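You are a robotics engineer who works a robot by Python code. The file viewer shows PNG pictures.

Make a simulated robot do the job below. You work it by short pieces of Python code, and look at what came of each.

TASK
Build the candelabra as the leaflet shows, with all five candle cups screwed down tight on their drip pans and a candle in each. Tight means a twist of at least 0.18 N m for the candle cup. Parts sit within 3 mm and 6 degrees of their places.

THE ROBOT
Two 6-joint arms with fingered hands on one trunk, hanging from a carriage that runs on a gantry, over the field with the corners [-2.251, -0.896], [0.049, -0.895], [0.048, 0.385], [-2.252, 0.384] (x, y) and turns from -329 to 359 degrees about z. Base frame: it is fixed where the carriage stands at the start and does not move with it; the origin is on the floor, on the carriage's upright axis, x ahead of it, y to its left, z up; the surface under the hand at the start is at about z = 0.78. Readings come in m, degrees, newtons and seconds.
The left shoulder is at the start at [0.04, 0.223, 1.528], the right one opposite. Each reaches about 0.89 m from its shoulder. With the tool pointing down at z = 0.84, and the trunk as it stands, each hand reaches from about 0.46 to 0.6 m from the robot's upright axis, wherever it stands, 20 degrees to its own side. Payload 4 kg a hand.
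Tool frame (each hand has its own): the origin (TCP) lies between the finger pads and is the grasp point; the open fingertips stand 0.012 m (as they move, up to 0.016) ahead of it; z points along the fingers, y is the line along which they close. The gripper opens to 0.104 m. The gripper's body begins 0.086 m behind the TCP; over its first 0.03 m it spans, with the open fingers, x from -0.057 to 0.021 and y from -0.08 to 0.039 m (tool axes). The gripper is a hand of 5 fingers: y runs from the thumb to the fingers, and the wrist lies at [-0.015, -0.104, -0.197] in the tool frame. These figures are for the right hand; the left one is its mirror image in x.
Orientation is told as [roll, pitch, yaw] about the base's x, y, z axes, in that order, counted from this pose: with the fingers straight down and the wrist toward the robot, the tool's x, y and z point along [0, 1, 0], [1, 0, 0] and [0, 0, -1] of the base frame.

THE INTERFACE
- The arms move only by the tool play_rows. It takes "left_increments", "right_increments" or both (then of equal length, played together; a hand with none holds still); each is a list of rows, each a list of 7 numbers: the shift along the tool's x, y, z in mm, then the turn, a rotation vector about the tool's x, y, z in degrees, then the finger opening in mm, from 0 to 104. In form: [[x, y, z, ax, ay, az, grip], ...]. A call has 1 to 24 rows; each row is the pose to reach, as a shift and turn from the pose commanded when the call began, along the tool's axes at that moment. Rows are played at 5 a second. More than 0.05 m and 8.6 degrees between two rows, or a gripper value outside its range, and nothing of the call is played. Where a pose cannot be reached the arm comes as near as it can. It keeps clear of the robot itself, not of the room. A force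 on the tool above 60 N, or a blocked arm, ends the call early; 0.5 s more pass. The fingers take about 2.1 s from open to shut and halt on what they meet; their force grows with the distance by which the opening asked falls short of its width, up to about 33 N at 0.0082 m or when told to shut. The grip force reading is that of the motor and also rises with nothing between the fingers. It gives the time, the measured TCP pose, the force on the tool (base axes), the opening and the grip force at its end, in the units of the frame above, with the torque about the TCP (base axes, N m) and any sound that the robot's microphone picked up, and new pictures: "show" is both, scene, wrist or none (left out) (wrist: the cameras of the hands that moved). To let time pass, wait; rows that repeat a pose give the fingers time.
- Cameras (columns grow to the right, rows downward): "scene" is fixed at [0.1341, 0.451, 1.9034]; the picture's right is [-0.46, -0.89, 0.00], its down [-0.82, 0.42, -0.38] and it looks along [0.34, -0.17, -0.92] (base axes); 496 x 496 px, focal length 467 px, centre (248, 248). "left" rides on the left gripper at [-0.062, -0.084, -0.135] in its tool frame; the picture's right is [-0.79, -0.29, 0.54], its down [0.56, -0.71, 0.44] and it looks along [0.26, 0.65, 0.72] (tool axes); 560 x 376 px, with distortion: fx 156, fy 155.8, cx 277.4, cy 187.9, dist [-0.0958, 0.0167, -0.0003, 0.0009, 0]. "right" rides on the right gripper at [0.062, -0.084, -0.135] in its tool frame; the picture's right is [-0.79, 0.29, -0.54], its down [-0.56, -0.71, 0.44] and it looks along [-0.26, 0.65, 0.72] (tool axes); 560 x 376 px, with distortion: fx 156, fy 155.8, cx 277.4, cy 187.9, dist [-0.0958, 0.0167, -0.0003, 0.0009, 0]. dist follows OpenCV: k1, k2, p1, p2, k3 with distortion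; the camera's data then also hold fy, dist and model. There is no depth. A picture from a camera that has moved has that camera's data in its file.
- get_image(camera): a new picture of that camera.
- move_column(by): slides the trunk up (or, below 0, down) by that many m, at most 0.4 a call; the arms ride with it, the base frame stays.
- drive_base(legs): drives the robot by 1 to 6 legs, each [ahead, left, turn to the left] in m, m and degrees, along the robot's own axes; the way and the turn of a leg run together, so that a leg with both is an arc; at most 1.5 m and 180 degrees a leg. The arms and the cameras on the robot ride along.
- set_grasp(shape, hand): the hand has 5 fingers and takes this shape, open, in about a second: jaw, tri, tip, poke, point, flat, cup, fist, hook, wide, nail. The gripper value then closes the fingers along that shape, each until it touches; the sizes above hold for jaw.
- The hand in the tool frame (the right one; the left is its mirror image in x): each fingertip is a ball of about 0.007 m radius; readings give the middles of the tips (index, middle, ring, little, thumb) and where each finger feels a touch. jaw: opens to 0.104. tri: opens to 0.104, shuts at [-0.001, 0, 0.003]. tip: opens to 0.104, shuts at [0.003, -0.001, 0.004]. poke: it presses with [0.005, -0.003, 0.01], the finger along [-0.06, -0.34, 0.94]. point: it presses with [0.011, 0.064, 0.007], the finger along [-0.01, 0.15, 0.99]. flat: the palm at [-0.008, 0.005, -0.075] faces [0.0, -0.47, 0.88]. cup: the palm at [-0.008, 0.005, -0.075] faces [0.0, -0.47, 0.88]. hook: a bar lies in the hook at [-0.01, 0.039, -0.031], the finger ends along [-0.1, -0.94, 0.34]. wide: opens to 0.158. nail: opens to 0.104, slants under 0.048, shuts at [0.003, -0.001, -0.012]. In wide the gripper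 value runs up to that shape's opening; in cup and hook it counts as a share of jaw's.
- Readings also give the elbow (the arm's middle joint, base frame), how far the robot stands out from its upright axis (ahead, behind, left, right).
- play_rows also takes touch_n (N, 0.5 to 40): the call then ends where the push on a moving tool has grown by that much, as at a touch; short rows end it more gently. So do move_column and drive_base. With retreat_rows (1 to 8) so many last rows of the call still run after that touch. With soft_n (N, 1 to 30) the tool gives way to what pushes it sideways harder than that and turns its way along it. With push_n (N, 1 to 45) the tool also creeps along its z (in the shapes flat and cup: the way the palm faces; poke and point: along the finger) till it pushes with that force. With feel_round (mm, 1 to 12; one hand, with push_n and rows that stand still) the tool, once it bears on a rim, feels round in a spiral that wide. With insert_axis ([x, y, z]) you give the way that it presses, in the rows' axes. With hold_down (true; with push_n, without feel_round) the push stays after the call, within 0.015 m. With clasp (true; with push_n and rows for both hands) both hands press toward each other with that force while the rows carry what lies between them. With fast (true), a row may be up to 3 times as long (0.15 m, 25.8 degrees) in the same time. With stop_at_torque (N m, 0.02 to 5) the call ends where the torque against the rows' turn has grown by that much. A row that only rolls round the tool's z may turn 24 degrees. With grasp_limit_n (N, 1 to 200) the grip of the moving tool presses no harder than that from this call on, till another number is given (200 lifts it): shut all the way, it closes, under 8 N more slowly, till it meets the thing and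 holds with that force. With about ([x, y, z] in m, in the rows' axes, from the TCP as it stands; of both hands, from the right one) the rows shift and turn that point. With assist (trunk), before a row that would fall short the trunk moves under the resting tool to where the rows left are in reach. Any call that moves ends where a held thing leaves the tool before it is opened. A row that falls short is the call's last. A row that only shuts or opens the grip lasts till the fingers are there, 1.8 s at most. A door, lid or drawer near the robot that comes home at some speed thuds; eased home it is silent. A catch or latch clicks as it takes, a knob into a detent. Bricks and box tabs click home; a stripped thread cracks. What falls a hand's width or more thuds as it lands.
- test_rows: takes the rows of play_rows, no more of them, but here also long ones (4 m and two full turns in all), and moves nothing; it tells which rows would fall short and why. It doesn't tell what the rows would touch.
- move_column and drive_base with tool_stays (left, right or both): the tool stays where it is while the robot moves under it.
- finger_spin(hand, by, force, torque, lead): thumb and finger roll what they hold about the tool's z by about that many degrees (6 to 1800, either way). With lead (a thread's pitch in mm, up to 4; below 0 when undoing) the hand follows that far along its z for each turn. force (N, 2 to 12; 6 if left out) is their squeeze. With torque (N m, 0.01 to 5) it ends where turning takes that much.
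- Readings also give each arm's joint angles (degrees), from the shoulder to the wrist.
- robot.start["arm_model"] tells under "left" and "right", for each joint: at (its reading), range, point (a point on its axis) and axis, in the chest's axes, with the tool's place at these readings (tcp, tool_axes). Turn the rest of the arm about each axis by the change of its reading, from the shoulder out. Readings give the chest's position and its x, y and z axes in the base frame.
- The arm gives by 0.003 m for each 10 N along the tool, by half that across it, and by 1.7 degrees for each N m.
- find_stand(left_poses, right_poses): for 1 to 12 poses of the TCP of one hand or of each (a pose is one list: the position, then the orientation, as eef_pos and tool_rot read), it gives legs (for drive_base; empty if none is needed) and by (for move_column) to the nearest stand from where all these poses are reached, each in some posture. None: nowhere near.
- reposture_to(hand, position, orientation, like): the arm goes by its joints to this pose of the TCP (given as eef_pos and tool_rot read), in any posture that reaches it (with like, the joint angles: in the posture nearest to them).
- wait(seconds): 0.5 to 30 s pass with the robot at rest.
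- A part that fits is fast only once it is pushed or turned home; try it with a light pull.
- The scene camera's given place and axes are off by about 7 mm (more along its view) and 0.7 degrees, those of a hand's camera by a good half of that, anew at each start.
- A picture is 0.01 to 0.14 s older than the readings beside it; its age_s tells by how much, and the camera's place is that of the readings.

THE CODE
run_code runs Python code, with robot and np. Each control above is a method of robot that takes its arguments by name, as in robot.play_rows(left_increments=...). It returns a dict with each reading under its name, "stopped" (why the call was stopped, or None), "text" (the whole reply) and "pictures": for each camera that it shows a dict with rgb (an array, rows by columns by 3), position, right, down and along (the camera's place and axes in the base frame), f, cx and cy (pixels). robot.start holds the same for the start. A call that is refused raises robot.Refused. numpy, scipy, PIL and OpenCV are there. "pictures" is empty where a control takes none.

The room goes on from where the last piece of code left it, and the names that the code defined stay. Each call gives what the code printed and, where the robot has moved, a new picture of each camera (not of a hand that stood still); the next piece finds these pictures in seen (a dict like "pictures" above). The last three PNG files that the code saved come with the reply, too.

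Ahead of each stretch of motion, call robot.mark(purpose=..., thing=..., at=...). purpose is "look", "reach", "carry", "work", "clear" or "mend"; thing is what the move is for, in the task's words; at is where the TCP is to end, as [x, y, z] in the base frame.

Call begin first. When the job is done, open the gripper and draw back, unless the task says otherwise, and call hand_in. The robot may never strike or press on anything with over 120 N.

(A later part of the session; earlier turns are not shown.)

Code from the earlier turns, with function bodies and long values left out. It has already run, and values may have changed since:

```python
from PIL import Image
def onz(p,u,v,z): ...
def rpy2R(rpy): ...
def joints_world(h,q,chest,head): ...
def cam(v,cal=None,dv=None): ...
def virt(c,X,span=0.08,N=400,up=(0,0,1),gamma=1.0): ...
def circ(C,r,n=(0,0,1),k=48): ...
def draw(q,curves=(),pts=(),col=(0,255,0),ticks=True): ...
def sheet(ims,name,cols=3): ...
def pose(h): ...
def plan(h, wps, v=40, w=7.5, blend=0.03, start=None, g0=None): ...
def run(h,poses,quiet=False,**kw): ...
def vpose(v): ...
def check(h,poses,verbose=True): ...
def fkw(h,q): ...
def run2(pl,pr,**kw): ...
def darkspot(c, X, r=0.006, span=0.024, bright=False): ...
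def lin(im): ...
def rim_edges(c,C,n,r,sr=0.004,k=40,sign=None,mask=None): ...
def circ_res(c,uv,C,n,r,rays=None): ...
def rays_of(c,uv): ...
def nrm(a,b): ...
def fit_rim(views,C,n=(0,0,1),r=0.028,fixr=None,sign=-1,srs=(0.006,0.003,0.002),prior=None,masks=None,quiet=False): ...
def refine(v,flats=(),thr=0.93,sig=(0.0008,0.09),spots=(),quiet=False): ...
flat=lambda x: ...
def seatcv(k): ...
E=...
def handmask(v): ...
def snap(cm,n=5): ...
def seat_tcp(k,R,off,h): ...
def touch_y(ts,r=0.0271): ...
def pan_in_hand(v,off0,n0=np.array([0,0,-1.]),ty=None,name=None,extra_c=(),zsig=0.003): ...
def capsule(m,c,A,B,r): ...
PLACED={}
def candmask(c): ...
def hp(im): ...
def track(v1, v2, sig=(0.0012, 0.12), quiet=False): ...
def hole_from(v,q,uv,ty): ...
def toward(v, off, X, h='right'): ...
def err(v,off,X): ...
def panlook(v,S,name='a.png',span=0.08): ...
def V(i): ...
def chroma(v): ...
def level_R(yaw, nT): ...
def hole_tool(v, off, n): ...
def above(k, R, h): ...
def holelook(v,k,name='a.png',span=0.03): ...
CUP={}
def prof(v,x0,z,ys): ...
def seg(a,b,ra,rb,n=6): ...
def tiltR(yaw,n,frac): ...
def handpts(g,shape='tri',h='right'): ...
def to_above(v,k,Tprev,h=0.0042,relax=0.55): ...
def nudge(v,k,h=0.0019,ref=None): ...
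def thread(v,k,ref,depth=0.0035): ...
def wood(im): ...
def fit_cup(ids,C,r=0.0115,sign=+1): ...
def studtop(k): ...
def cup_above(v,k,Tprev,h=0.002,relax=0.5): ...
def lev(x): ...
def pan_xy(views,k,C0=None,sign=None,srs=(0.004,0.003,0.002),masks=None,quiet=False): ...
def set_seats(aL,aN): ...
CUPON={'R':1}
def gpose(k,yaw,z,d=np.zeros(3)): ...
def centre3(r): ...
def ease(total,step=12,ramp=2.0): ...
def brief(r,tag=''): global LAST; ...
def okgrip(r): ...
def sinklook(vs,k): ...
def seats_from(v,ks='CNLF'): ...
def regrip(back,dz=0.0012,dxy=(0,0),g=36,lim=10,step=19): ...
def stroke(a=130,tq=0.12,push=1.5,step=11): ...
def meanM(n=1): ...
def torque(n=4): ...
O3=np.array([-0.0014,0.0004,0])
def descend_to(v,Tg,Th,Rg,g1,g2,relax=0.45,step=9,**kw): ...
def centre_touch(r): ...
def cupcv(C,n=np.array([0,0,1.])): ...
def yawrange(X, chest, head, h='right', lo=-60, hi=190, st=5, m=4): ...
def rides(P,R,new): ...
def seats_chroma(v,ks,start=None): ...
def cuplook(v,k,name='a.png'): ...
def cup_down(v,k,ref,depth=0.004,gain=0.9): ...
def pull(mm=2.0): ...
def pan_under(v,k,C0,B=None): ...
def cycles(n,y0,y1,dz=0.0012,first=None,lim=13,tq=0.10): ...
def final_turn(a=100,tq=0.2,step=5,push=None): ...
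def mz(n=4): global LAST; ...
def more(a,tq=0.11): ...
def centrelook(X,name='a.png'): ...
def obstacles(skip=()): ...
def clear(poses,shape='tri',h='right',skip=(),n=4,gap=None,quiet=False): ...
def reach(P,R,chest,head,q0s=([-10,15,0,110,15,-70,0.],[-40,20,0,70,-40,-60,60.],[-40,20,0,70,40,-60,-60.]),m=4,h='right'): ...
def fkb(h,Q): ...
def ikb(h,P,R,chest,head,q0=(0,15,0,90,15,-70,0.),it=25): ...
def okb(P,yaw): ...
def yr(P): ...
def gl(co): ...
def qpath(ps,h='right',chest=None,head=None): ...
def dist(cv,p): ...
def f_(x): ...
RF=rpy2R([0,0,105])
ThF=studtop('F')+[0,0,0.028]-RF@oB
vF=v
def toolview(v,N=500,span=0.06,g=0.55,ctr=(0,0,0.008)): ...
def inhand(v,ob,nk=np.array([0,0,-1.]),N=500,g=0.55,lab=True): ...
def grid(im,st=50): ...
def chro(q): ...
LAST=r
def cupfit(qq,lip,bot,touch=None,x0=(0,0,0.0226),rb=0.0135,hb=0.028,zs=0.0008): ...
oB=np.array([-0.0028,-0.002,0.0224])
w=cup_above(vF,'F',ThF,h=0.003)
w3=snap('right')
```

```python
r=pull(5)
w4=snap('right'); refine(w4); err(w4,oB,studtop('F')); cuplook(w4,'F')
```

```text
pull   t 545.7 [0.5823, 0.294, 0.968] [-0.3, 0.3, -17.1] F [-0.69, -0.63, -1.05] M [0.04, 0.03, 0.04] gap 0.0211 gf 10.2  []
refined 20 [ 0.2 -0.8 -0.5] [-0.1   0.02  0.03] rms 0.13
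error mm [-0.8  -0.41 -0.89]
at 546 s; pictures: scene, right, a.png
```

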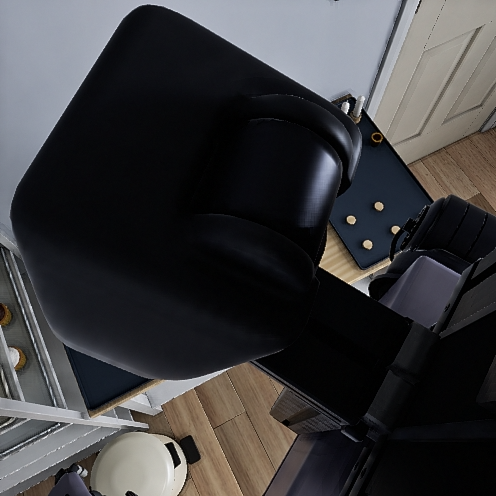

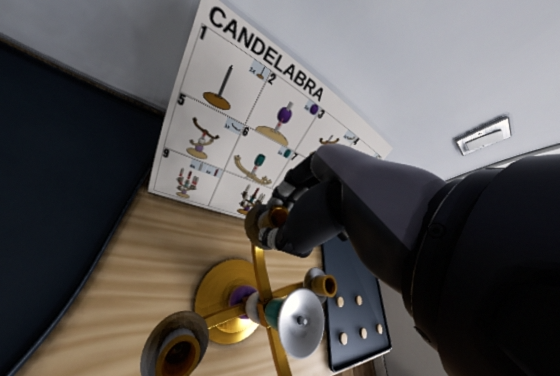

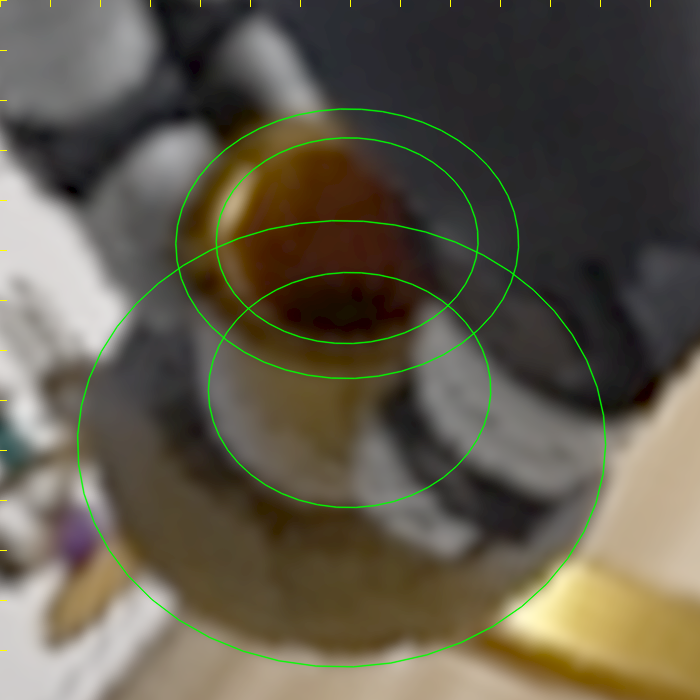

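```python
r=pull(2.5)
w5=snap('right'); refine(w5); err(w5,oB,studtop('F'))
X=E['F']+[0,0,0.02]
sheet([draw(virt(cam(x),X,0.08,500,gamma=0.55),[circ(E['F']+[0,0,0.0075],0.028)]+cupcv(E['F']+[0,0,0.0393])) for x in (w3,w4,w5)],'a.png')
```

```text
pull   t 547.0 [0.5804, 0.2945, 0.9703] [-0.4, 0.4, -17.0] F [-2.94, -1.21, -3.16] M [0.01, 0.0, 0.04] gap 0.0209 gf 10.1  []
refined 20 [ 1.5 -1.  -0.5] [-0.05 -0.01 -0.02] rms 0.12
error mm [-1.41 -0.15  1.43]
at 547 s; pictures: scene, a.png
```

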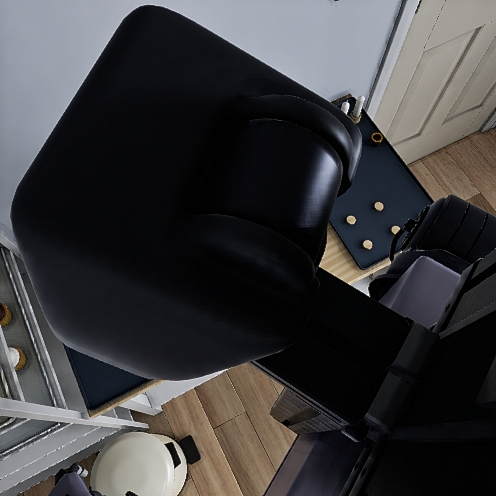

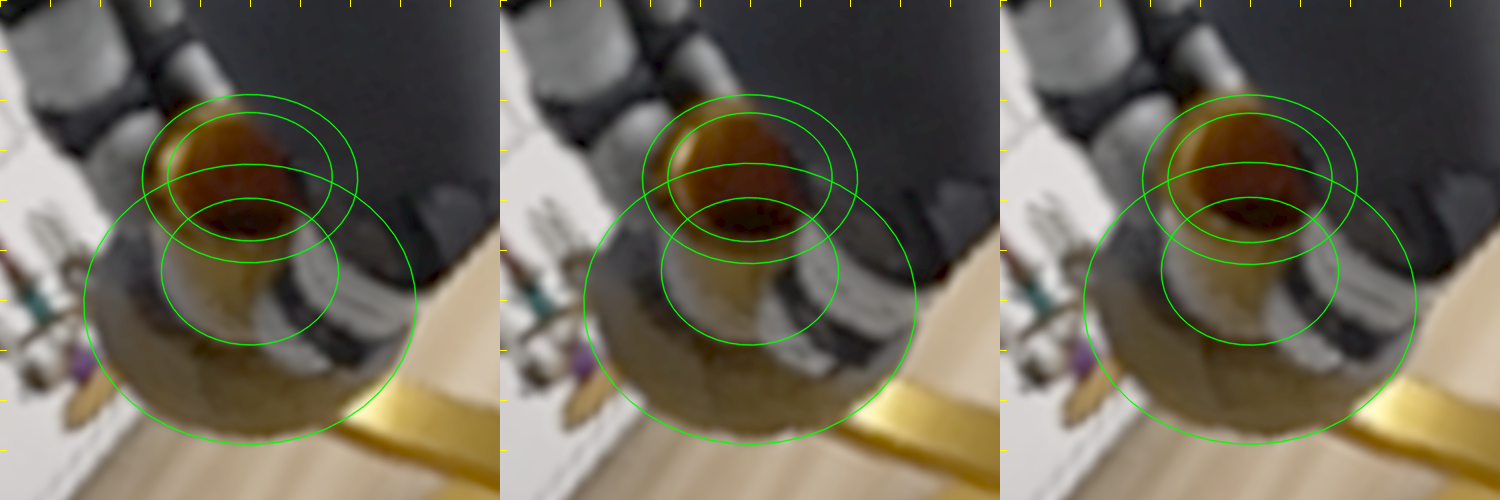

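```python
AB=[-0.0012,0.0008,0]; HELD=[]; CUPON['F']=1
Pv,Rv=vpose(w5); dxy=(E['F']-(Pv+Rv@np.array(AB)))[:2]-np.array([0.0013,0.0005]); print(dxy)
clear([(gpose('F',y,0.965)[0],rpy2R([0,0,y]),36) for y in range(-20,121,10)],skip=('cupF',))
print(cycles(2,118,-18,dz=0.0010,first=(dxy[0],dxy[1],-0.0036),lim=13,tq=0.10))
v,q=centrelook(E['F']+[0,0,0.0388])
```

```text
[-0.00322599 -0.00118403]
clear: ['panF 11 @13 [-10, 25, 4]', 'armF 21 @8 [-10, 25, 4]', 'panC 27 @4 [0, -38, -23]', 'stem 38 @4 [0, -41, -30]']
regrip t 551.9 [0.5785, 0.2902, 0.9691] [0.3, -0.4, 117.6] F [0.16, 0.14, 0.12] M [0.01, 0.0, 0.04] gap 0.0228 gf 13.0  []
      [[0.0049, 0.0142, 0.004], [-0.0069, 0.0137, 0.0043], None, None, [0.0002, -0.0131, 0.0021]]
turn   t 555.5 [0.5806, 0.2932, 0.9656] [0.0, 0.2, -18.2] F [1.61, 0.14, 1.37] M [-0.04, -0.01, 0.05] gap 0.0228 gf 13.4  []
      [[0.0054, 0.0149, 0.0031], [-0.0071, 0.0141, 0.0034], None, None, [0.0017, -0.0126, 0.0038]]
regrip t 560.1 [0.5805, 0.289, 0.9657] [0.1, -0.2, 117.9] F [-0.14, 0.07, 0.14] M [0.0, -0.01, 0.05] gap 0.0231 gf 13.0  []
      [[0.0043, 0.015, 0.0037], [-0.0081, 0.016, 0.0044], None, None, [0.0004, -0.0134, 0.0018]]
turn   t 563.6 [0.5801, 0.2925, 0.9658] [0.1, -0.1, -17.8] F [1.08, 0.74, 1.54] M [-0.01, 0.01, 0.04] gap 0.0227 gf 12.9  []
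      [[0.0041, 0.0153, 0.0041], [-0.0068, 0.0147, 0.0039], None, None, [0.0007, -0.0134, 0.0036]]
(272.0, 'go on')
refined 20 [ 0.5  0.1 -1.2] [-0.01  0.04  0.03] rms 0.15
[0.58059664 0.29264782 0.96459931] drawn cup in tool [-1.2  0.2 -9.7]
at 564 s; pictures: scene, right, a.png
```

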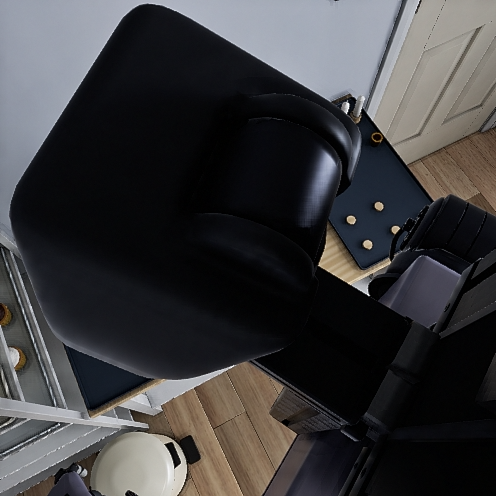

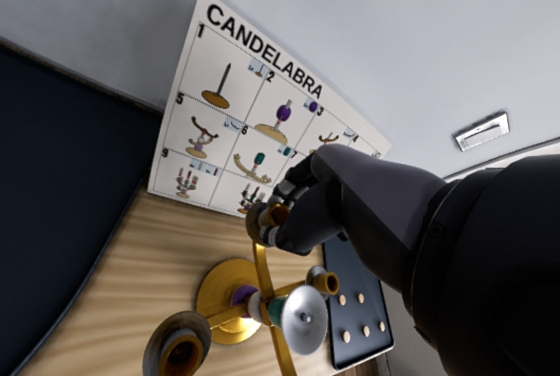

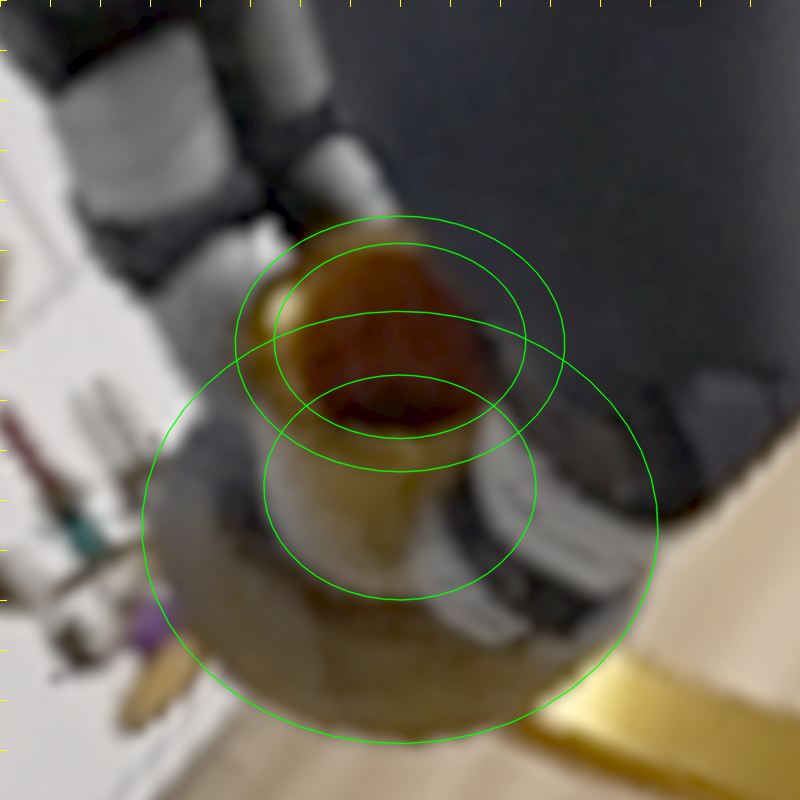

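```python
print(cycles(6,118,-18,dz=0.0012,first=(0,0,0.0016),lim=13,tq=0.10))
v,q=centrelook(E['F']+[0,0,0.0368])
```

```text
regrip t 568.5 [0.5796, 0.2906, 0.9644] [0.3, -0.4, 117.8] F [-0.24, 0.01, -0.2] M [0.02, 0.02, 0.0] gap 0.0223 gf 8.7  []
      [[0.0043, 0.0141, 0.0042], [-0.0078, 0.0137, 0.004], None, None, [-0.0027, -0.0146, 0.0026]]
turn   t 572.1 [0.5796, 0.293, 0.9659] [0.3, 0.0, -18.5] F [3.53, 0.86, 2.25] M [-0.01, -0.05, 0.04] gap 0.0213 gf 13.1  []
      [[0.0059, 0.0125, 0.004], [-0.0091, 0.0142, 0.0032], None, None, [-0.0028, -0.0139, 0.002]]
regrip t 577.2 [0.579, 0.2902, 0.9646] [-0.2, -0.3, 118.4] F [0.03, 0.01, 0.14] M [-0.01, 0.02, 0.0] gap 0.0224 gf 11.1  []
      [[0.0057, 0.0143, 0.0042], [-0.0085, 0.0149, 0.0036], None, None, [-0.0008, -0.0134, 0.0029]]
turn   t 580.9 [0.5807, 0.2934, 0.9657] [0.1, 0.2, -17.8] F [2.94, 0.98, 1.34] M [0.0, 0.01, 0.02] gap 0.0224 gf 12.7  []
      [[0.0051, 0.0144, 0.0032], [-0.0089, 0.0154, 0.0029], None, None, [-0.0002, -0.0123, 0.0029]]
regrip t 585.4 [0.5788, 0.2912, 0.9645] [0.4, -0.4, 117.8] F [-0.07, -0.06, -0.03] M [0.0, 0.02, -0.02] gap 0.0234 gf 6.1  []
      [[0.0044, 0.0121, 0.0041], None, None, None, [-0.0006, -0.0168, 0.0031]]
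grip not ok
(272.3, 'grip')
refined 8 [ 0.4  0.3 -0.6] [-0.04 -0.02  0.05] rms 0.15
[0.57917779 0.29151147 0.963865  ] drawn cup in tool [-1.  -0.6 -8.4]
at 585 s; pictures: scene, right, a.png
```

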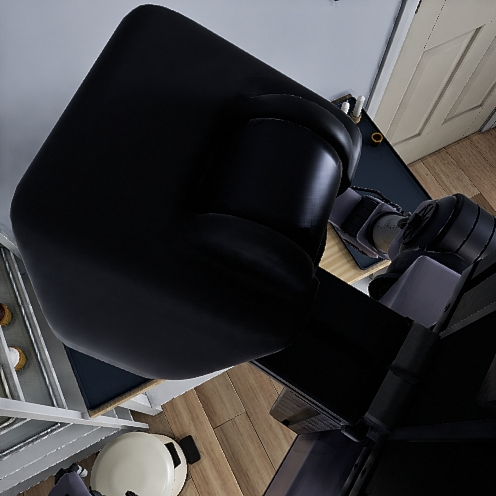

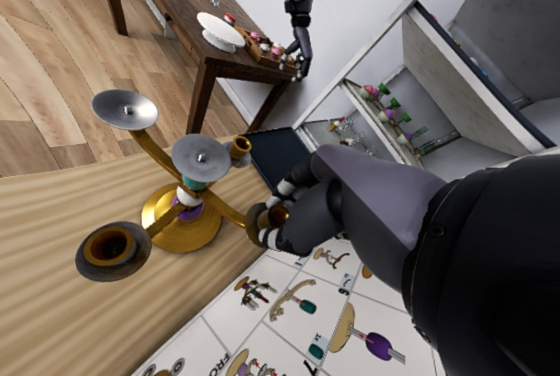

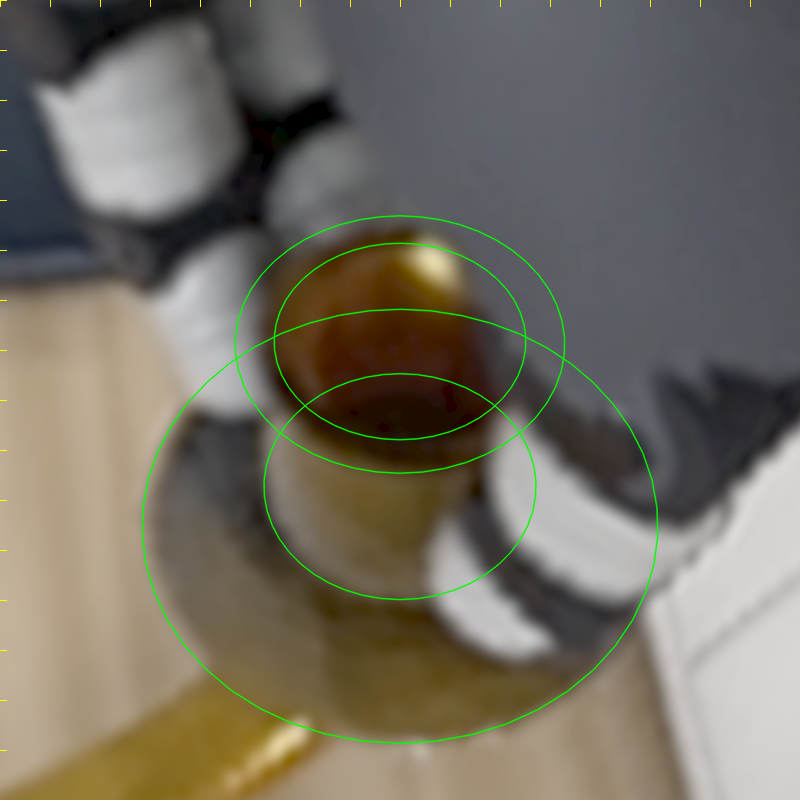

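```python
P,R=pose('right'); d=R.T@np.array([1.8,-0.4,0.3])
r=robot.play_rows(right_increments=[[*d,0,0,0,0]]*3,grasp_limit_n=13,show='none'); brief(r); print(r['right_touch'])
if okgrip(r):
    r=stroke(136,tq=0.10)
    if not r['stopped'] and np.hypot(*r['right_mean force'][:2])<5: print(cycles(3,118,-18,dz=0.0012,lim=13,tq=0.10))
v,q=centrelook(E['F']+[0,0,0.0368])
```

```text
t 586.6 [0.5784, 0.2909, 0.9644] [0.5, -0.4, 117.9] F [-3.15, -0.49, 0.22] M [0.03, 0.04, 0.04] gap 0.02 gf 12.9  []
[[0.0047, 0.0126, 0.0039], [-0.007, 0.0139, 0.0039], None, None, [0.0005, -0.0155, 0.0019]]
turn   t 590.1 [0.5819, 0.2924, 0.9648] [0.3, -0.1, -18.2] F [2.69, 0.5, 1.87] M [-0.01, -0.02, 0.06] gap 0.0206 gf 13.2  []
      [[0.0036, 0.0119, 0.0046], [-0.0076, 0.0141, 0.004], None, None, [0.0003, -0.0138, 0.0035]]
regrip t 595.3 [0.5803, 0.2896, 0.9641] [0.2, -0.2, 118.3] F [-0.09, 0.15, 0.26] M [0.02, -0.01, 0.01] gap 0.0233 gf 12.8  []
      [[0.0042, 0.015, 0.0046], [-0.008, 0.0143, 0.003], None, None, [-0.0004, -0.0139, 0.002]]
turn   t 598.8 [0.5808, 0.2924, 0.9625] [0.1, 0.2, -17.5] F [-0.22, 0.33, 1.71] M [0.01, 0.06, 0.06] gap 0.0235 gf 13.1  []
      [[0.0056, 0.014, 0.0042], [-0.0081, 0.0123, 0.0041], None, None, [0.0002, -0.014, 0.0021]]
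regrip t 603.8 [0.5803, 0.2896, 0.9632] [0.3, -0.3, 117.7] F [-0.33, 0.21, 0.27] M [-0.01, 0.02, 0.06] gap 0.0247 gf 10.8  []
      [[0.007, 0.0137, 0.004], [-0.0082, 0.0138, 0.0036], None, None, [-0.0009, -0.0137, 0.0017]]
turn   t 607.6 [0.5801, 0.2931, 0.9618] [-0.1, 0.5, -18.2] F [-0.38, 0.14, 1.65] M [-0.04, 0.01, 0.01] gap 0.0232 gf 10.0  []
      [[0.0064, 0.0136, 0.0043], [-0.0083, 0.0126, 0.003], None, None, [-0.0011, -0.0142, 0.0025]]
regrip t 612.5 [0.5821, 0.29, 0.9638] [0.3, -0.1, 118.2] F [-0.42, 0.05, 0.3] M [0.03, 0.03, -0.01] gap 0.0242 gf 10.6  []
      [[0.0049, 0.0154, 0.004], [-0.0071, 0.0143, 0.003], None, None, [-0.0017, -0.0145, 0.0023]]
turn   t 614.8 [0.5808, 0.2899, 0.9623] [0.6, 0.3, 50.9] F [-0.8, 0.3, 0.6] M [-0.02, -0.01, 0.08] gap 0.0224 gf 13.0 stopped in row 9 (right hand): the torque grew by the amount asked; the commanded pose is  []
      [[0.0048, 0.0145, 0.0042], [-0.0075, 0.0131, 0.003], None, None, [-0.0007, -0.0138, 0.003]]
(338.79999999999995, 'stopped')
refined 10 [ 1.3  0.7 -1. ] [-0.09  0.01  0.08] rms 0.12
[0.58212668 0.29055876 0.9613033 ] drawn cup in tool [  2.   -0.5 -11. ]
at 615 s; pictures: scene, right, a.png
```

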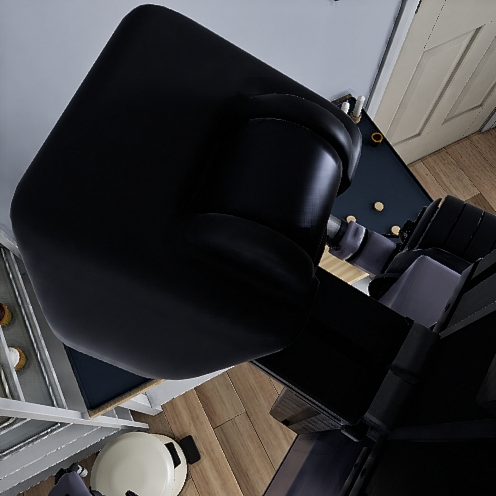

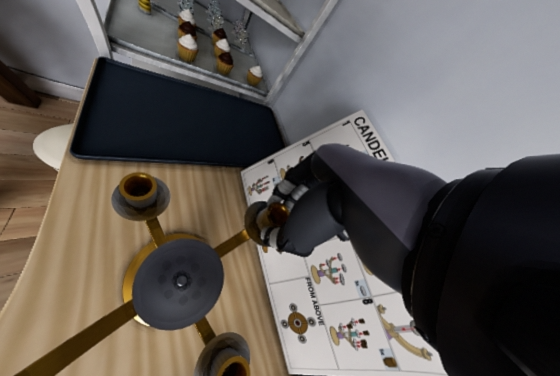

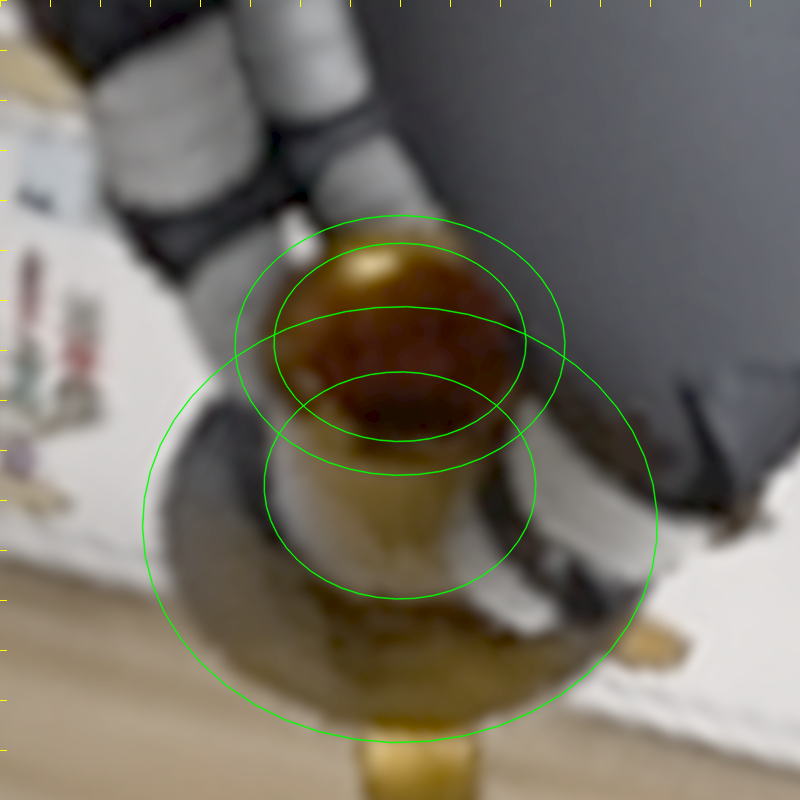

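```python
Fp=pan_xy([v],'F',C0=[0.5822,0.2897,0],masks=[handmask(v)]); Pv,Rv=vpose(v); print('angle',np.degrees(np.arctan2(Fp[1]-0.2563,Fp[0]-0.4886)),'cup in tool',np.round(Rv.T@(np.r_[Fp[:2],0.9723]-Pv)*1e3,1))
P,R=pose('right'); d=R.T@np.array([0.5,-1.4,0.0])
r=robot.play_rows(right_increments=[[*d,0,0,0,0]]*3,grasp_limit_n=21,show='none'); brief(r); print(r['right_touch'])
m0=r['right_moment'][2]
r=final_turn(55,tq=float(np.clip(0.26-m0,0.15,0.26)),step=3); t_=mz(2)
```

```text
C [0.5812 0.2901 0.943 ] tilt 0.0 to az 55 r 0.0280 [19] med 0.54
angle 20.06633127928034 cup in tool [  0.5  -0.9 -11. ]
 t 615.6 [0.5805, 0.2899, 0.9634] [0.6, 0.4, 51.2] F [-1.58, 0.11, 1.31] M [0.03, 0.03, 0.1] gap 0.0215 gf 21.0  []
[[0.004, 0.0146, 0.0042], [-0.0073, 0.0139, 0.0035], None, None, [-0.0004, -0.0133, 0.0023]]
final  t 618.6 [0.5803, 0.2898, 0.9638] [0.4, 0.4, 34.9] F [-1.1, -1.8, 0.8] M [-0.03, 0.0, 0.2] gap 0.0216 gf 20.8 stopped in row 7 (right hand): the torque grew by the amount asked; the commanded pose is  []
      [[0.005, 0.0145, 0.004], [-0.0076, 0.0143, 0.0034], None, None, [0.0, -0.0143, 0.0018]]
   > right_touch: [[0.005, 0.0145, 0.004], [-0.0076, 0.0143, 0.0034], -, -, [0.0, -0.0143, 0.0018]]
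   > right joints allow a turn about the tool's z of: [120.0, -100.0]
   > stopped in row 7 (right hand): the torque grew by the amount asked; the commanded pose is now the measured one
twist about the cup 0.241 [0.24, 0.24] F [-1.  -1.1  1. ]
at 620 s; pictures: scene, right
```

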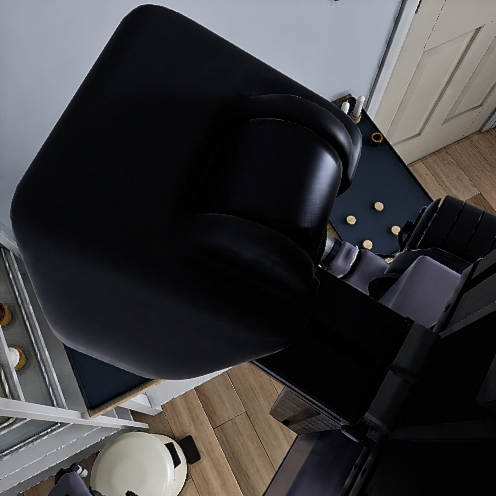

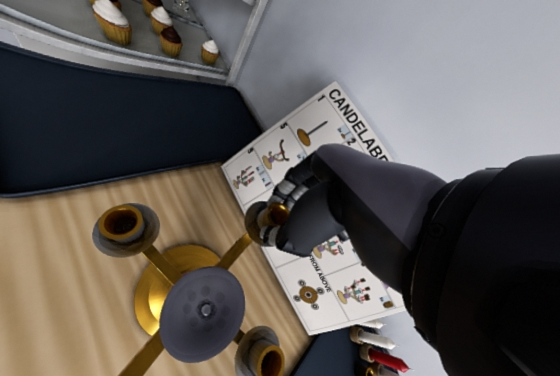

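```python
c=cam(vF); print('table feet',np.round(onz(c,162,150,0),2),np.round(onz(c,220,120,0),2),'left arm',np.round(joints_world('left',np.array(LAST['left_joint angles']),np.array(LAST['chest position']),29),2), LAST['left_eef_pos'])
PLACED['F']=0.037; E['F'][:2]=[0.5812,0.2895]
ch=np.array(LAST['chest position']); hd=LAST['robot x, y, heading'][2]
for dzc in (-0.05,-0.07,-0.09):
    for yaw in (0,-15,-30):
        R=rpy2R([0,0,yaw]); T=CUP[4]-[0,0,0.008]-R@O3
        Q,ok=ikb('right',np.array([T,T+[0,0,0.04],T+[0,0,0.07]]),R,ch+[0,0,dzc],hd); print(dzc,yaw,np.round(Q[:,3]),ok,np.round(Q[0]))
for yaw in (0,-15,-30): clear([(CUP[4]-[0,0,0.008]-rpy2R([0,0,yaw])@O3,rpy2R([0,0,yaw]),44)],skip=('c4',))
```

```text
table feet [-0.15  0.68  0.  ] [-0.22  1.35  0.  ] left arm [[ 0.01  0.5   1.43]
 [-0.03  0.56  1.43]
 [-0.17  0.54  1.11]
 [-0.07  0.59  1.09]
 [ 0.09  0.73  1.11]
 [ 0.12  0.74  1.06]] [0.1894, 0.7603, 0.9116]
-0.05 0 [41. 57. 65.] [ True  True False] [ -7.  56.   0.  41.  95. -27. -35.]
-0.05 -15 [51. 62. 68.] [ True  True  True] [-13.  53.   0.  51.  56. -20.  17.]
-0.05 -30 [52. 63. 70.] [ True  True  True] [-13.  50.   0.  52.  30. -25.  52.]
-0.07 0 [50. 63. 69.] [ True  True False] [-15.  59.   0.  50.  92. -24. -24.]
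-0.07 -15 [57. 66. 70.] [ True  True False] [-20.  56.   0.  57.  53. -20.  27.]
-0.07 -30 [58. 68. 73.] [ True  True  True] [-19.  54.   0.  58.  30. -27.  58.]
-0.09 0 [57. 67. 55.] [ True False  True] [-22.  63.   0.  57.  91. -21. -15.]
-0.09 -15 [62. 70. 62.] [ True False False] [-26.  60.   0.  62.  50. -19.  36.]
-0.09 -30 [63. 72. 73.] [ True  True False] [-24.  58.   0.  63.  30. -28.  64.]
clear: ['k4 36 @0 [-8, 41, -35]', 'h4 41 @0 [-9, 34, -12]', 'k3 48 @0 [11, 41, -35]', 'h3 51 @0 [10, 36, -19]']
clear: ['k4 34 @0 [11, 41, -35]', 'h4 38 @0 [10, 34, -12]', 'k3 53 @0 [11, 41, -35]', 'h3 54 @0 [10, 34, -12]']
clear: ['k4 36 @0 [11, 41, -35]', 'h4 39 @0 [10, 34, -12]', 'h3 61 @0 [10, 34, -12]', 'k3 62 @0 [11, 37, -46]']
at 620 s; pictures: none, as the robot has not moved
```

```python
ys=np.arange(-20,150,10); RR=np.array([rpy2R([0,0,y]) for y in ys]); print(ys)
for k in 'CN':
  for cz in (1.385,1.40,1.415,1.432,1.46):
    Q,ok=ikb('right',np.tile(E[k]+[0,0,0.031],(len(ys),1)),RR,np.r_[ch[:2],cz],hd); print(k,cz,np.round(Q[:,3]).astype(int),''.join('#' if o else '.' for o in ok))
ys=np.arange(-90,20,10); RR=np.array([rpy2R([0,0,y]) for y in ys]); print(ys)
for cz in (1.385,1.40,1.415,1.432):
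    Q,ok=ikb('right',np.tile(CUP[4]-[0,0,0.008],(len(ys),1)),RR,np.r_[ch[:2],cz],hd); print(cz,np.round(Q[:,3]).astype(int),np.round(Q[:,5]).astype(int))
```

```text
[-20 -10   0  10  20  30  40  50  60  70  80  90 100 110 120 130 140]
C 1.385 [130 133 135 138 139 140 141 140 139 138 136 133 131 128 125 122 120] ...##...########.
C 1.4 [128 131 133 136 137 138 139 138 137 136 134 131 129 126 123 120 118] ...#############.
C 1.415 [126 129 131 133 135 136 136 136 135 134 132 130 127 124 121 119 116] ...#############.
C 1.432 [123 126 129 131 132 133 134 134 133 131 129 127 125 122 119 116 114] ...#############.
C 1.46 [119 122 124 126 128 129 129 129 128 127 125 123 121 118 115 112 110] ..##############.
N 1.385 [138 141 143 144 144 144 144 144 144 144 143 141 141 140 138 136 134] .............####
N 1.4 [136 138 141 142 144 144 144 144 144 143 142 141 139 138 136 134 132] ............#####
N 1.415 [133 136 138 140 141 142 142 142 142 141 140 139 137 135 134 132 130] ..........#######
N 1.432 [130 132 135 137 138 139 139 139 139 138 137 136 135 133 131 129 127] ....#############
N 1.46 [125 127 129 131 133 134 134 135 134 134 133 132 130 128 127 125 123] ...##############
[-90 -80 -70 -60 -50 -40 -30 -20 -10   0  10]
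1.385 [25 37 43 47 50 50 50 50 47 37 11] [-56 -55 -50 -44 -38 -31 -25 -21 -21 -28 -44]
1.4 [16 27 36 41 43 45 45 44 40 14 36] [-51 -49 -46 -41 -35 -28 -23 -20 -22 -34 -35]
1.415 [ 4  2 25 32 36 37 38 37 22 29 32] [-44 -33 -40 -36 -31 -25 -21 -19 -25 -29 -37]
1.432 [ 2  2 27 11 20 24 25 19 20 27 28] [-42 -35 -40 -25 -23 -19 -17 -19 -24 -29 -38]
at 620 s; pictures: none, as the robot has not moved
```

```python
P,R=pose('right'); R4=rpy2R([0,0,-42]); T4=CUP[4]-[0,0,0.008]-R4@O3; H4=T4+[0,0,0.042]
pre=[(P,R,34),(P+[0,0,0.001],R,38)]
ps=plan('right',[(P+[0,0,0.03],R,46),(np.array([0.61,0.19,1.0]),rpy2R([0,0,15]),46),(np.array([0.635,0.0,0.965]),rpy2R([0,0,-25]),46),(np.array([0.65,-0.16,0.915]),R4,46),(H4+[0,0,0.032],R4,46)],42,7.5,0.025)
ps=[(a,b,max(g,40)) for a,b,g in ps]
ok_=check('right',pre+ps); clear(ps[1:]); qpath(ps)
```

```text
check n=18 margin 24 maxdq 11 min|q6| 36 q2 12..61 rack 0.53 err 0.0000 [-17.  53.   0.  59.  22. -36.  74.]
clear: ['cupF 15 @0 [9, 30, 4]', 'panF 40 @0 [9, 30, 4]', 'armF 44 @0 [9, 30, 4]', 'panC 45 @0 [0, -30, 3]']
[0.58  0.29  0.979] [ 0.  1. 35.] [ -6.  13.   0. 118.  14. -75.   0.] 0.0000
[0.587 0.268 0.995] [ 0.  0. 31.] [ -7.  17.   0. 120.  14. -75.   7.] 0.0000
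[0.598 0.231 0.997] [ 0.  0. 23.] [-10.  24.   0. 120.  14. -72.  18.] 0.0000
[0.608 0.195 0.999] [ 0.  0. 16.] [-13.  31.   0. 120.  14. -69.  30.] 0.0000
[0.614 0.16  0.994] [0. 0. 9.] [-17.  37.   0. 118.  12. -67.  41.] 0.0000
[0.619 0.125 0.988] [0. 0. 1.] [-21.  43.   0. 116.  11. -64.  52.] 0.0000
[0.623 0.09  0.982] [ 0.  0. -6.] [-24.  48.   0. 114.  10. -62.  63.] 0.0000
[0.628 0.055 0.975] [  0.   0. -13.] [-27.  52.   0. 111.  10. -61.  73.] 0.0000
[0.632 0.02  0.969] [  0.   0. -21.] [-30.  56.   0. 107.  10. -60.  82.] 0.0000
[ 0.636 -0.016  0.96 ] [  0.   0. -27.] [-32.  59.   0. 103.  12. -58.  88.] 0.0000
[ 0.64  -0.055  0.948] [  0.   0. -31.] [-33.  61.   0.  98.  13. -54.  92.] 0.0000
[ 0.644 -0.094  0.936] [  0.   0. -35.] [-33.  61.   0.  91.  15. -50.  93.] 0.0000
[ 0.647 -0.133  0.923] [  0.   0. -39.] [-31.  60.   0.  84.  17. -47.  92.] 0.0000
[ 0.651 -0.171  0.908] [  0.   0. -42.] [-26.  57.   0.  75.  18. -44.  87.] 0.0000
[ 0.654 -0.204  0.889] [  0.   0. -42.] [-20.  54.   0.  64.  20. -38.  78.] 0.0000
[ 0.655 -0.218  0.882] [  0.   0. -42.] [-17.  53.   0.  59.  22. -36.  74.] 0.0000
at 620 s; pictures: none, as the robot has not moved
```

```python
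robot.mark(purpose='clear',thing='candle cup',at=[round(float(x),4) for x in P+[0,0,0.03]])
pre=[(P,R,34),(P+[0,0,0.001],R,37),(P+[0,0,0.007],R,42)]
ps2=plan('right',[(P+[0,0,0.036],R,46),(np.array([0.61,0.19,1.003]),rpy2R([0,0,15]),46),(np.array([0.635,0.0,0.965]),rpy2R([0,0,-25]),46),(np.array([0.65,-0.16,0.915]),R4,46),(H4+[0,0,0.032],R4,46)],42,7.5,0.02)
ps2=[(a,b,46) for a,b,g in ps2]
robot.mark(purpose='reach',thing='candle cup',at=[round(float(x),4) for x in T4])
r=run('right',pre+ps2,quiet=True,grasp_limit_n=20); brief(r)
vT0=snap('right')
r=robot.move_column(by=-0.032); brief(r); ch=np.array(r['chest position']); print(ch,r['left_eef_pos'])
v=snap('right'); refine(v,flats=('st1','st2')); v4=v
q=virt(cam(v),CUP[4]-[0,0,0.008],0.08,800,gamma=0.55); Image.fromarray(draw(q,cupcv(CUP[4]))).save('a.png')
```

```text
> right joints allow a turn about the tool's z of: [60.0, -20.0]
 t 624.7 [0.6496, -0.2188, 0.8844] [0.2, 0.2, -42.2] F [0.3, -0.7, 0.1] M [0.02, -0.01, -0.02] gap 0.0444 gf 0.0  []
 t 625.8 [0.6506, -0.2187, 0.8529] [0.2, 0.1, -42.2] F [0.3, -0.9, 0.3] M [0.0, -0.05, -0.01] gap 0.0444 gf 0.0  []
[0.0438 0.3449 1.4019] [0.1889, 0.7602, 0.8803]
at 626 s; pictures: scene, right, left, a.png
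```

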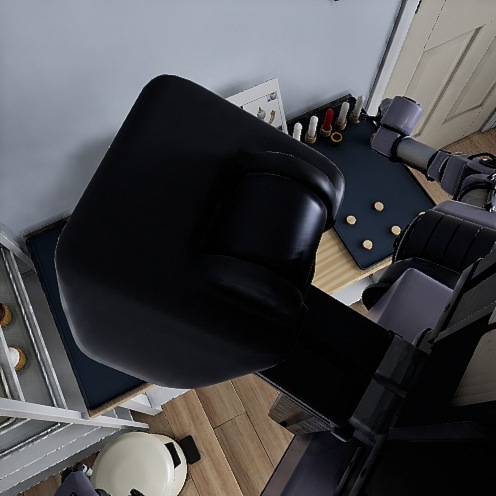

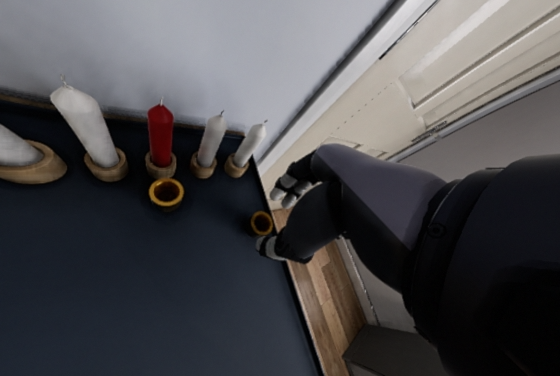

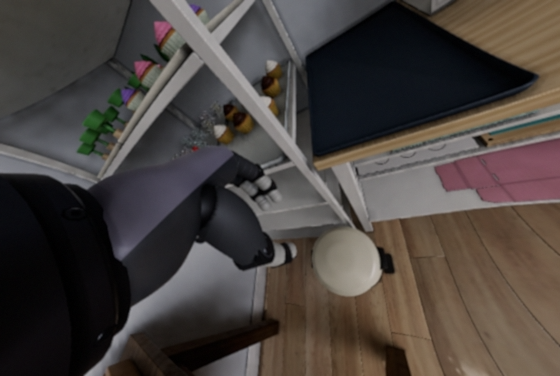

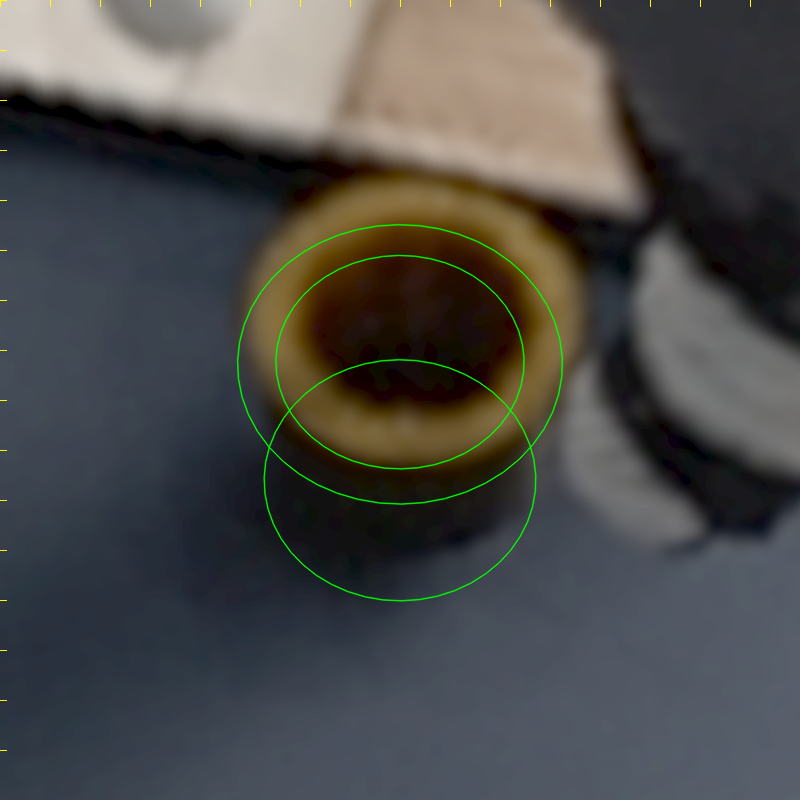

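```python
C0=onz(q,416,317,0.8155); print(C0)
def cuprim(views,C0,z=0.8155,zs=0.0004):
    pr=lambda x:[x[3]/0.003,x[4]/0.003,(x[2]-z)/zs]
    a=fit_rim(views,np.r_[C0[:2],z],r=0.0118,sign=1,srs=(0.003,0.002),prior=pr)
    b=fit_rim(views,np.r_[a[0][:2],z],r=0.016,sign=-1,srs=(0.002,0.0015),prior=pr)
    return (a[0]+b[0])/2
C4=cuprim([v4],C0); cuprim([vT0],C0); 
C3=cuprim([v4],CUP[3]); cuprim([vT0],CUP[3])
sheet([draw(virt(cam(w_),C-[0,0,0.008],0.07,500,gamma=0.6),cupcv(C)) for C in (C4,C3) for w_ in (v4,vT0)],'a.png',2)
```

```text
[ 0.65361668 -0.22398492  0.8155    ]
C [ 0.6537 -0.2241  0.8155] tilt 0.0 to az 56 r 0.0122 [40] med 0.42
C [ 0.6538 -0.2242  0.8155] tilt 0.0 to az -54 r 0.0154 [40] med 0.41
C [ 0.6529 -0.2241  0.8155] tilt 0.0 to az 6 r 0.0121 [40] med 0.5
C [ 0.6533 -0.224   0.8155] tilt 0.0 to az -20 r 0.0155 [40] med 0.43
C [ 0.7072 -0.1233  0.8155] tilt 0.0 to az 86 r 0.0122 [40] med 0.36
C [ 0.7074 -0.1231  0.8155] tilt 0.0 to az -72 r 0.0155 [38] med 0.27
C [ 0.7065 -0.1234  0.8155] tilt 0.0 to az 101 r 0.0121 [40] med 0.4
C [ 0.7066 -0.1232  0.8155] tilt 0.0 to az -8 r 0.0155 [40] med 0.25
at 626 s; pictures: a.png
```

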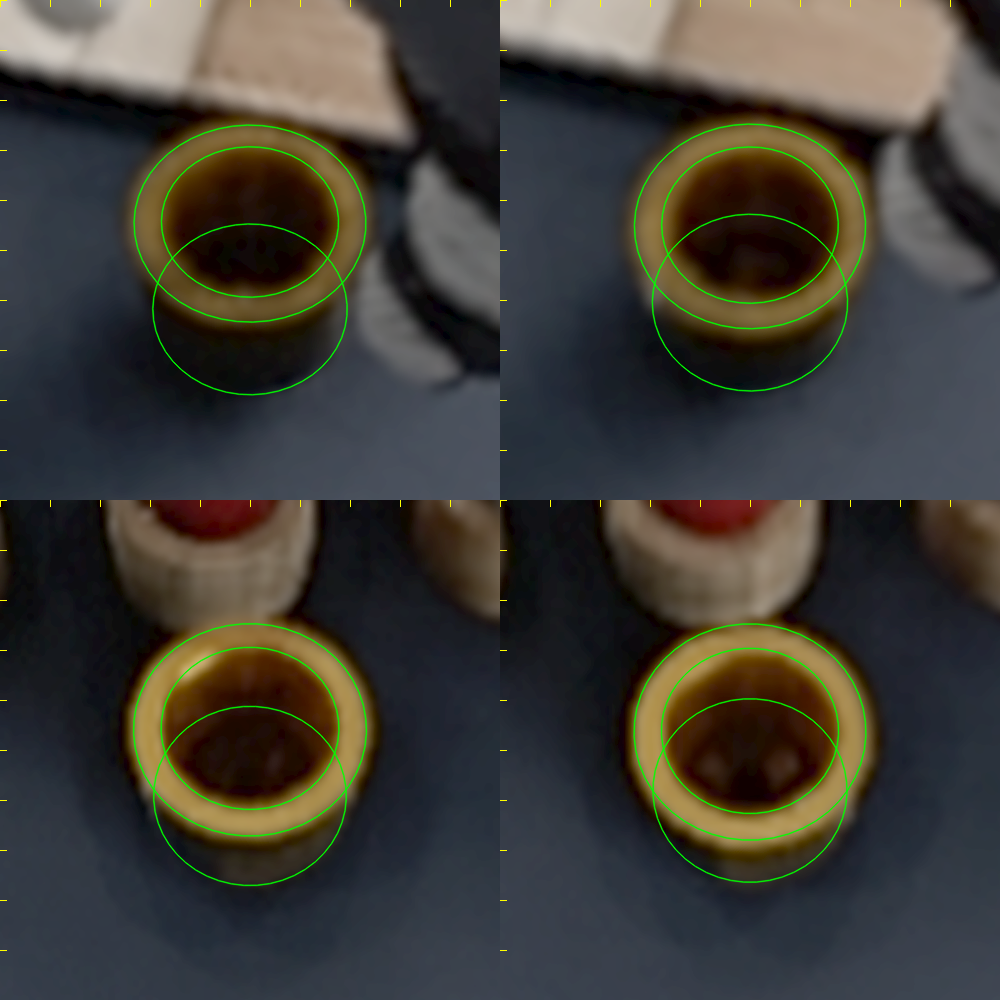

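```python
for z in (0.795,0.781): print(z,np.round(onz(q,5,88,z),4),np.round(onz(q,330,145,z),4),np.round(onz(q,640,217,z),4))
CUP[4]=C4.copy(); CUP[3]=C3.copy()
_obst1=obstacles
def obstacles(skip=()):
    O=_obst1(skip); O['trayrimR']=np.array(seg([0.55,-0.2505,0.7905],[0.81,-0.2505,0.7905],0.0048,0.0048,100)); return O
for yaw in (-42,-32):
  for dz in (0.008,0.007):
    R=rpy2R([0,0,yaw]); T=CUP[4]-[0,0,dz]-R@O3; clear([(T,R,g) for g in (41,32,22)],skip=('c4',),n=2); print(ikb('right',T,R,ch,hd))
```

```text
0.795 [ 0.7107 -0.2549  0.795 ] [ 0.6719 -0.2564  0.795 ] [ 0.6355 -0.2555  0.795 ]
0.781 [ 0.7166 -0.2647  0.781 ] [ 0.675  -0.2663  0.781 ] [ 0.636  -0.2653  0.781 ]
clear: ['trayrimR 1 @0 [-10, 28, 4]', 'k4 44 @0 [11, 40, -35]']
(array([[ -4.00422024,  45.54436735,   0.        ,  41.79412539,
         19.67079004, -28.46748947,  62.0093635 ]]), array([ True]))
clear: ['trayrimR 2 @0 [-10, 28, 4]', 'k4 44 @0 [11, 40, -35]']
(array([[ -4.33095427,  45.68936158,   0.        ,  42.25943989,
         19.71074032, -28.6740483 ,  62.27192164]]), array([ True]))
clear: ['trayrimR 2 @0 [-10, 28, 4]', 'k4 39 @0 [11, 40, -35]']
(array([[ -5.5685284 ,  46.90652754,   0.        ,  42.36638027,
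         30.48648146, -23.24379758,  45.65360055]]), array([ True]))
clear: ['trayrimR 3 @0 [-10, 28, 4]', 'k4 39 @0 [11, 40, -35]']
(array([[ -5.91078018,  47.04838934,   0.        ,  42.81224444,
         30.38733189, -23.39401547,  46.06671767]]), array([ True]))
at 626 s; pictures: none, as the robot has not moved
```

```python
R4=rpy2R([0,0,-32]); T4=CUP[4]-[0,0,0.007]-R4@O3
robot.mark(purpose='reach',thing='candle cup',at=[round(float(x),4) for x in T4])
P,R=pose('right'); Pv,Rv=vpose(v4); print(Pv-P)
ps=plan('right',[(T4+[0,0,0.02],R4,43),(T4,R4,40)],10,4,0.006); ps+=[ps[-1]]*2
r=run('right',ps,touch_n=3,quiet=True); brief(r)
v=snap('right'); track(v4,v); Pv,Rv=vpose(v); print('cup in tool',np.round(Rv.T@(CUP[4]-Pv)*1e3,1))
q=virt(cam(v),CUP[4]-[0,0,0.008],0.08,800,gamma=0.55); Image.fromarray(draw(q,cupcv(CUP[4]))).save('a.png')
```

```text
[0. 0. 0.]
   > left_mean force: [-0.28, 0.0, 0.13]
   > right_mean force: [-0.08, -0.45, 0.07]
   > right joints allow a turn about the tool's z of: [50.0, 0.0]
 t 628.4 [0.6538, -0.2232, 0.8072] [0.0, -0.1, -32.0] F [-0.08, -0.45, 0.07] M [-0.02, 0.02, -0.01] gap 0.0414 gf 0.1  []
track: too few 0
cup in tool [-0.8  0.5 -8.3]
at 628 s; pictures: scene, right, a.png
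```

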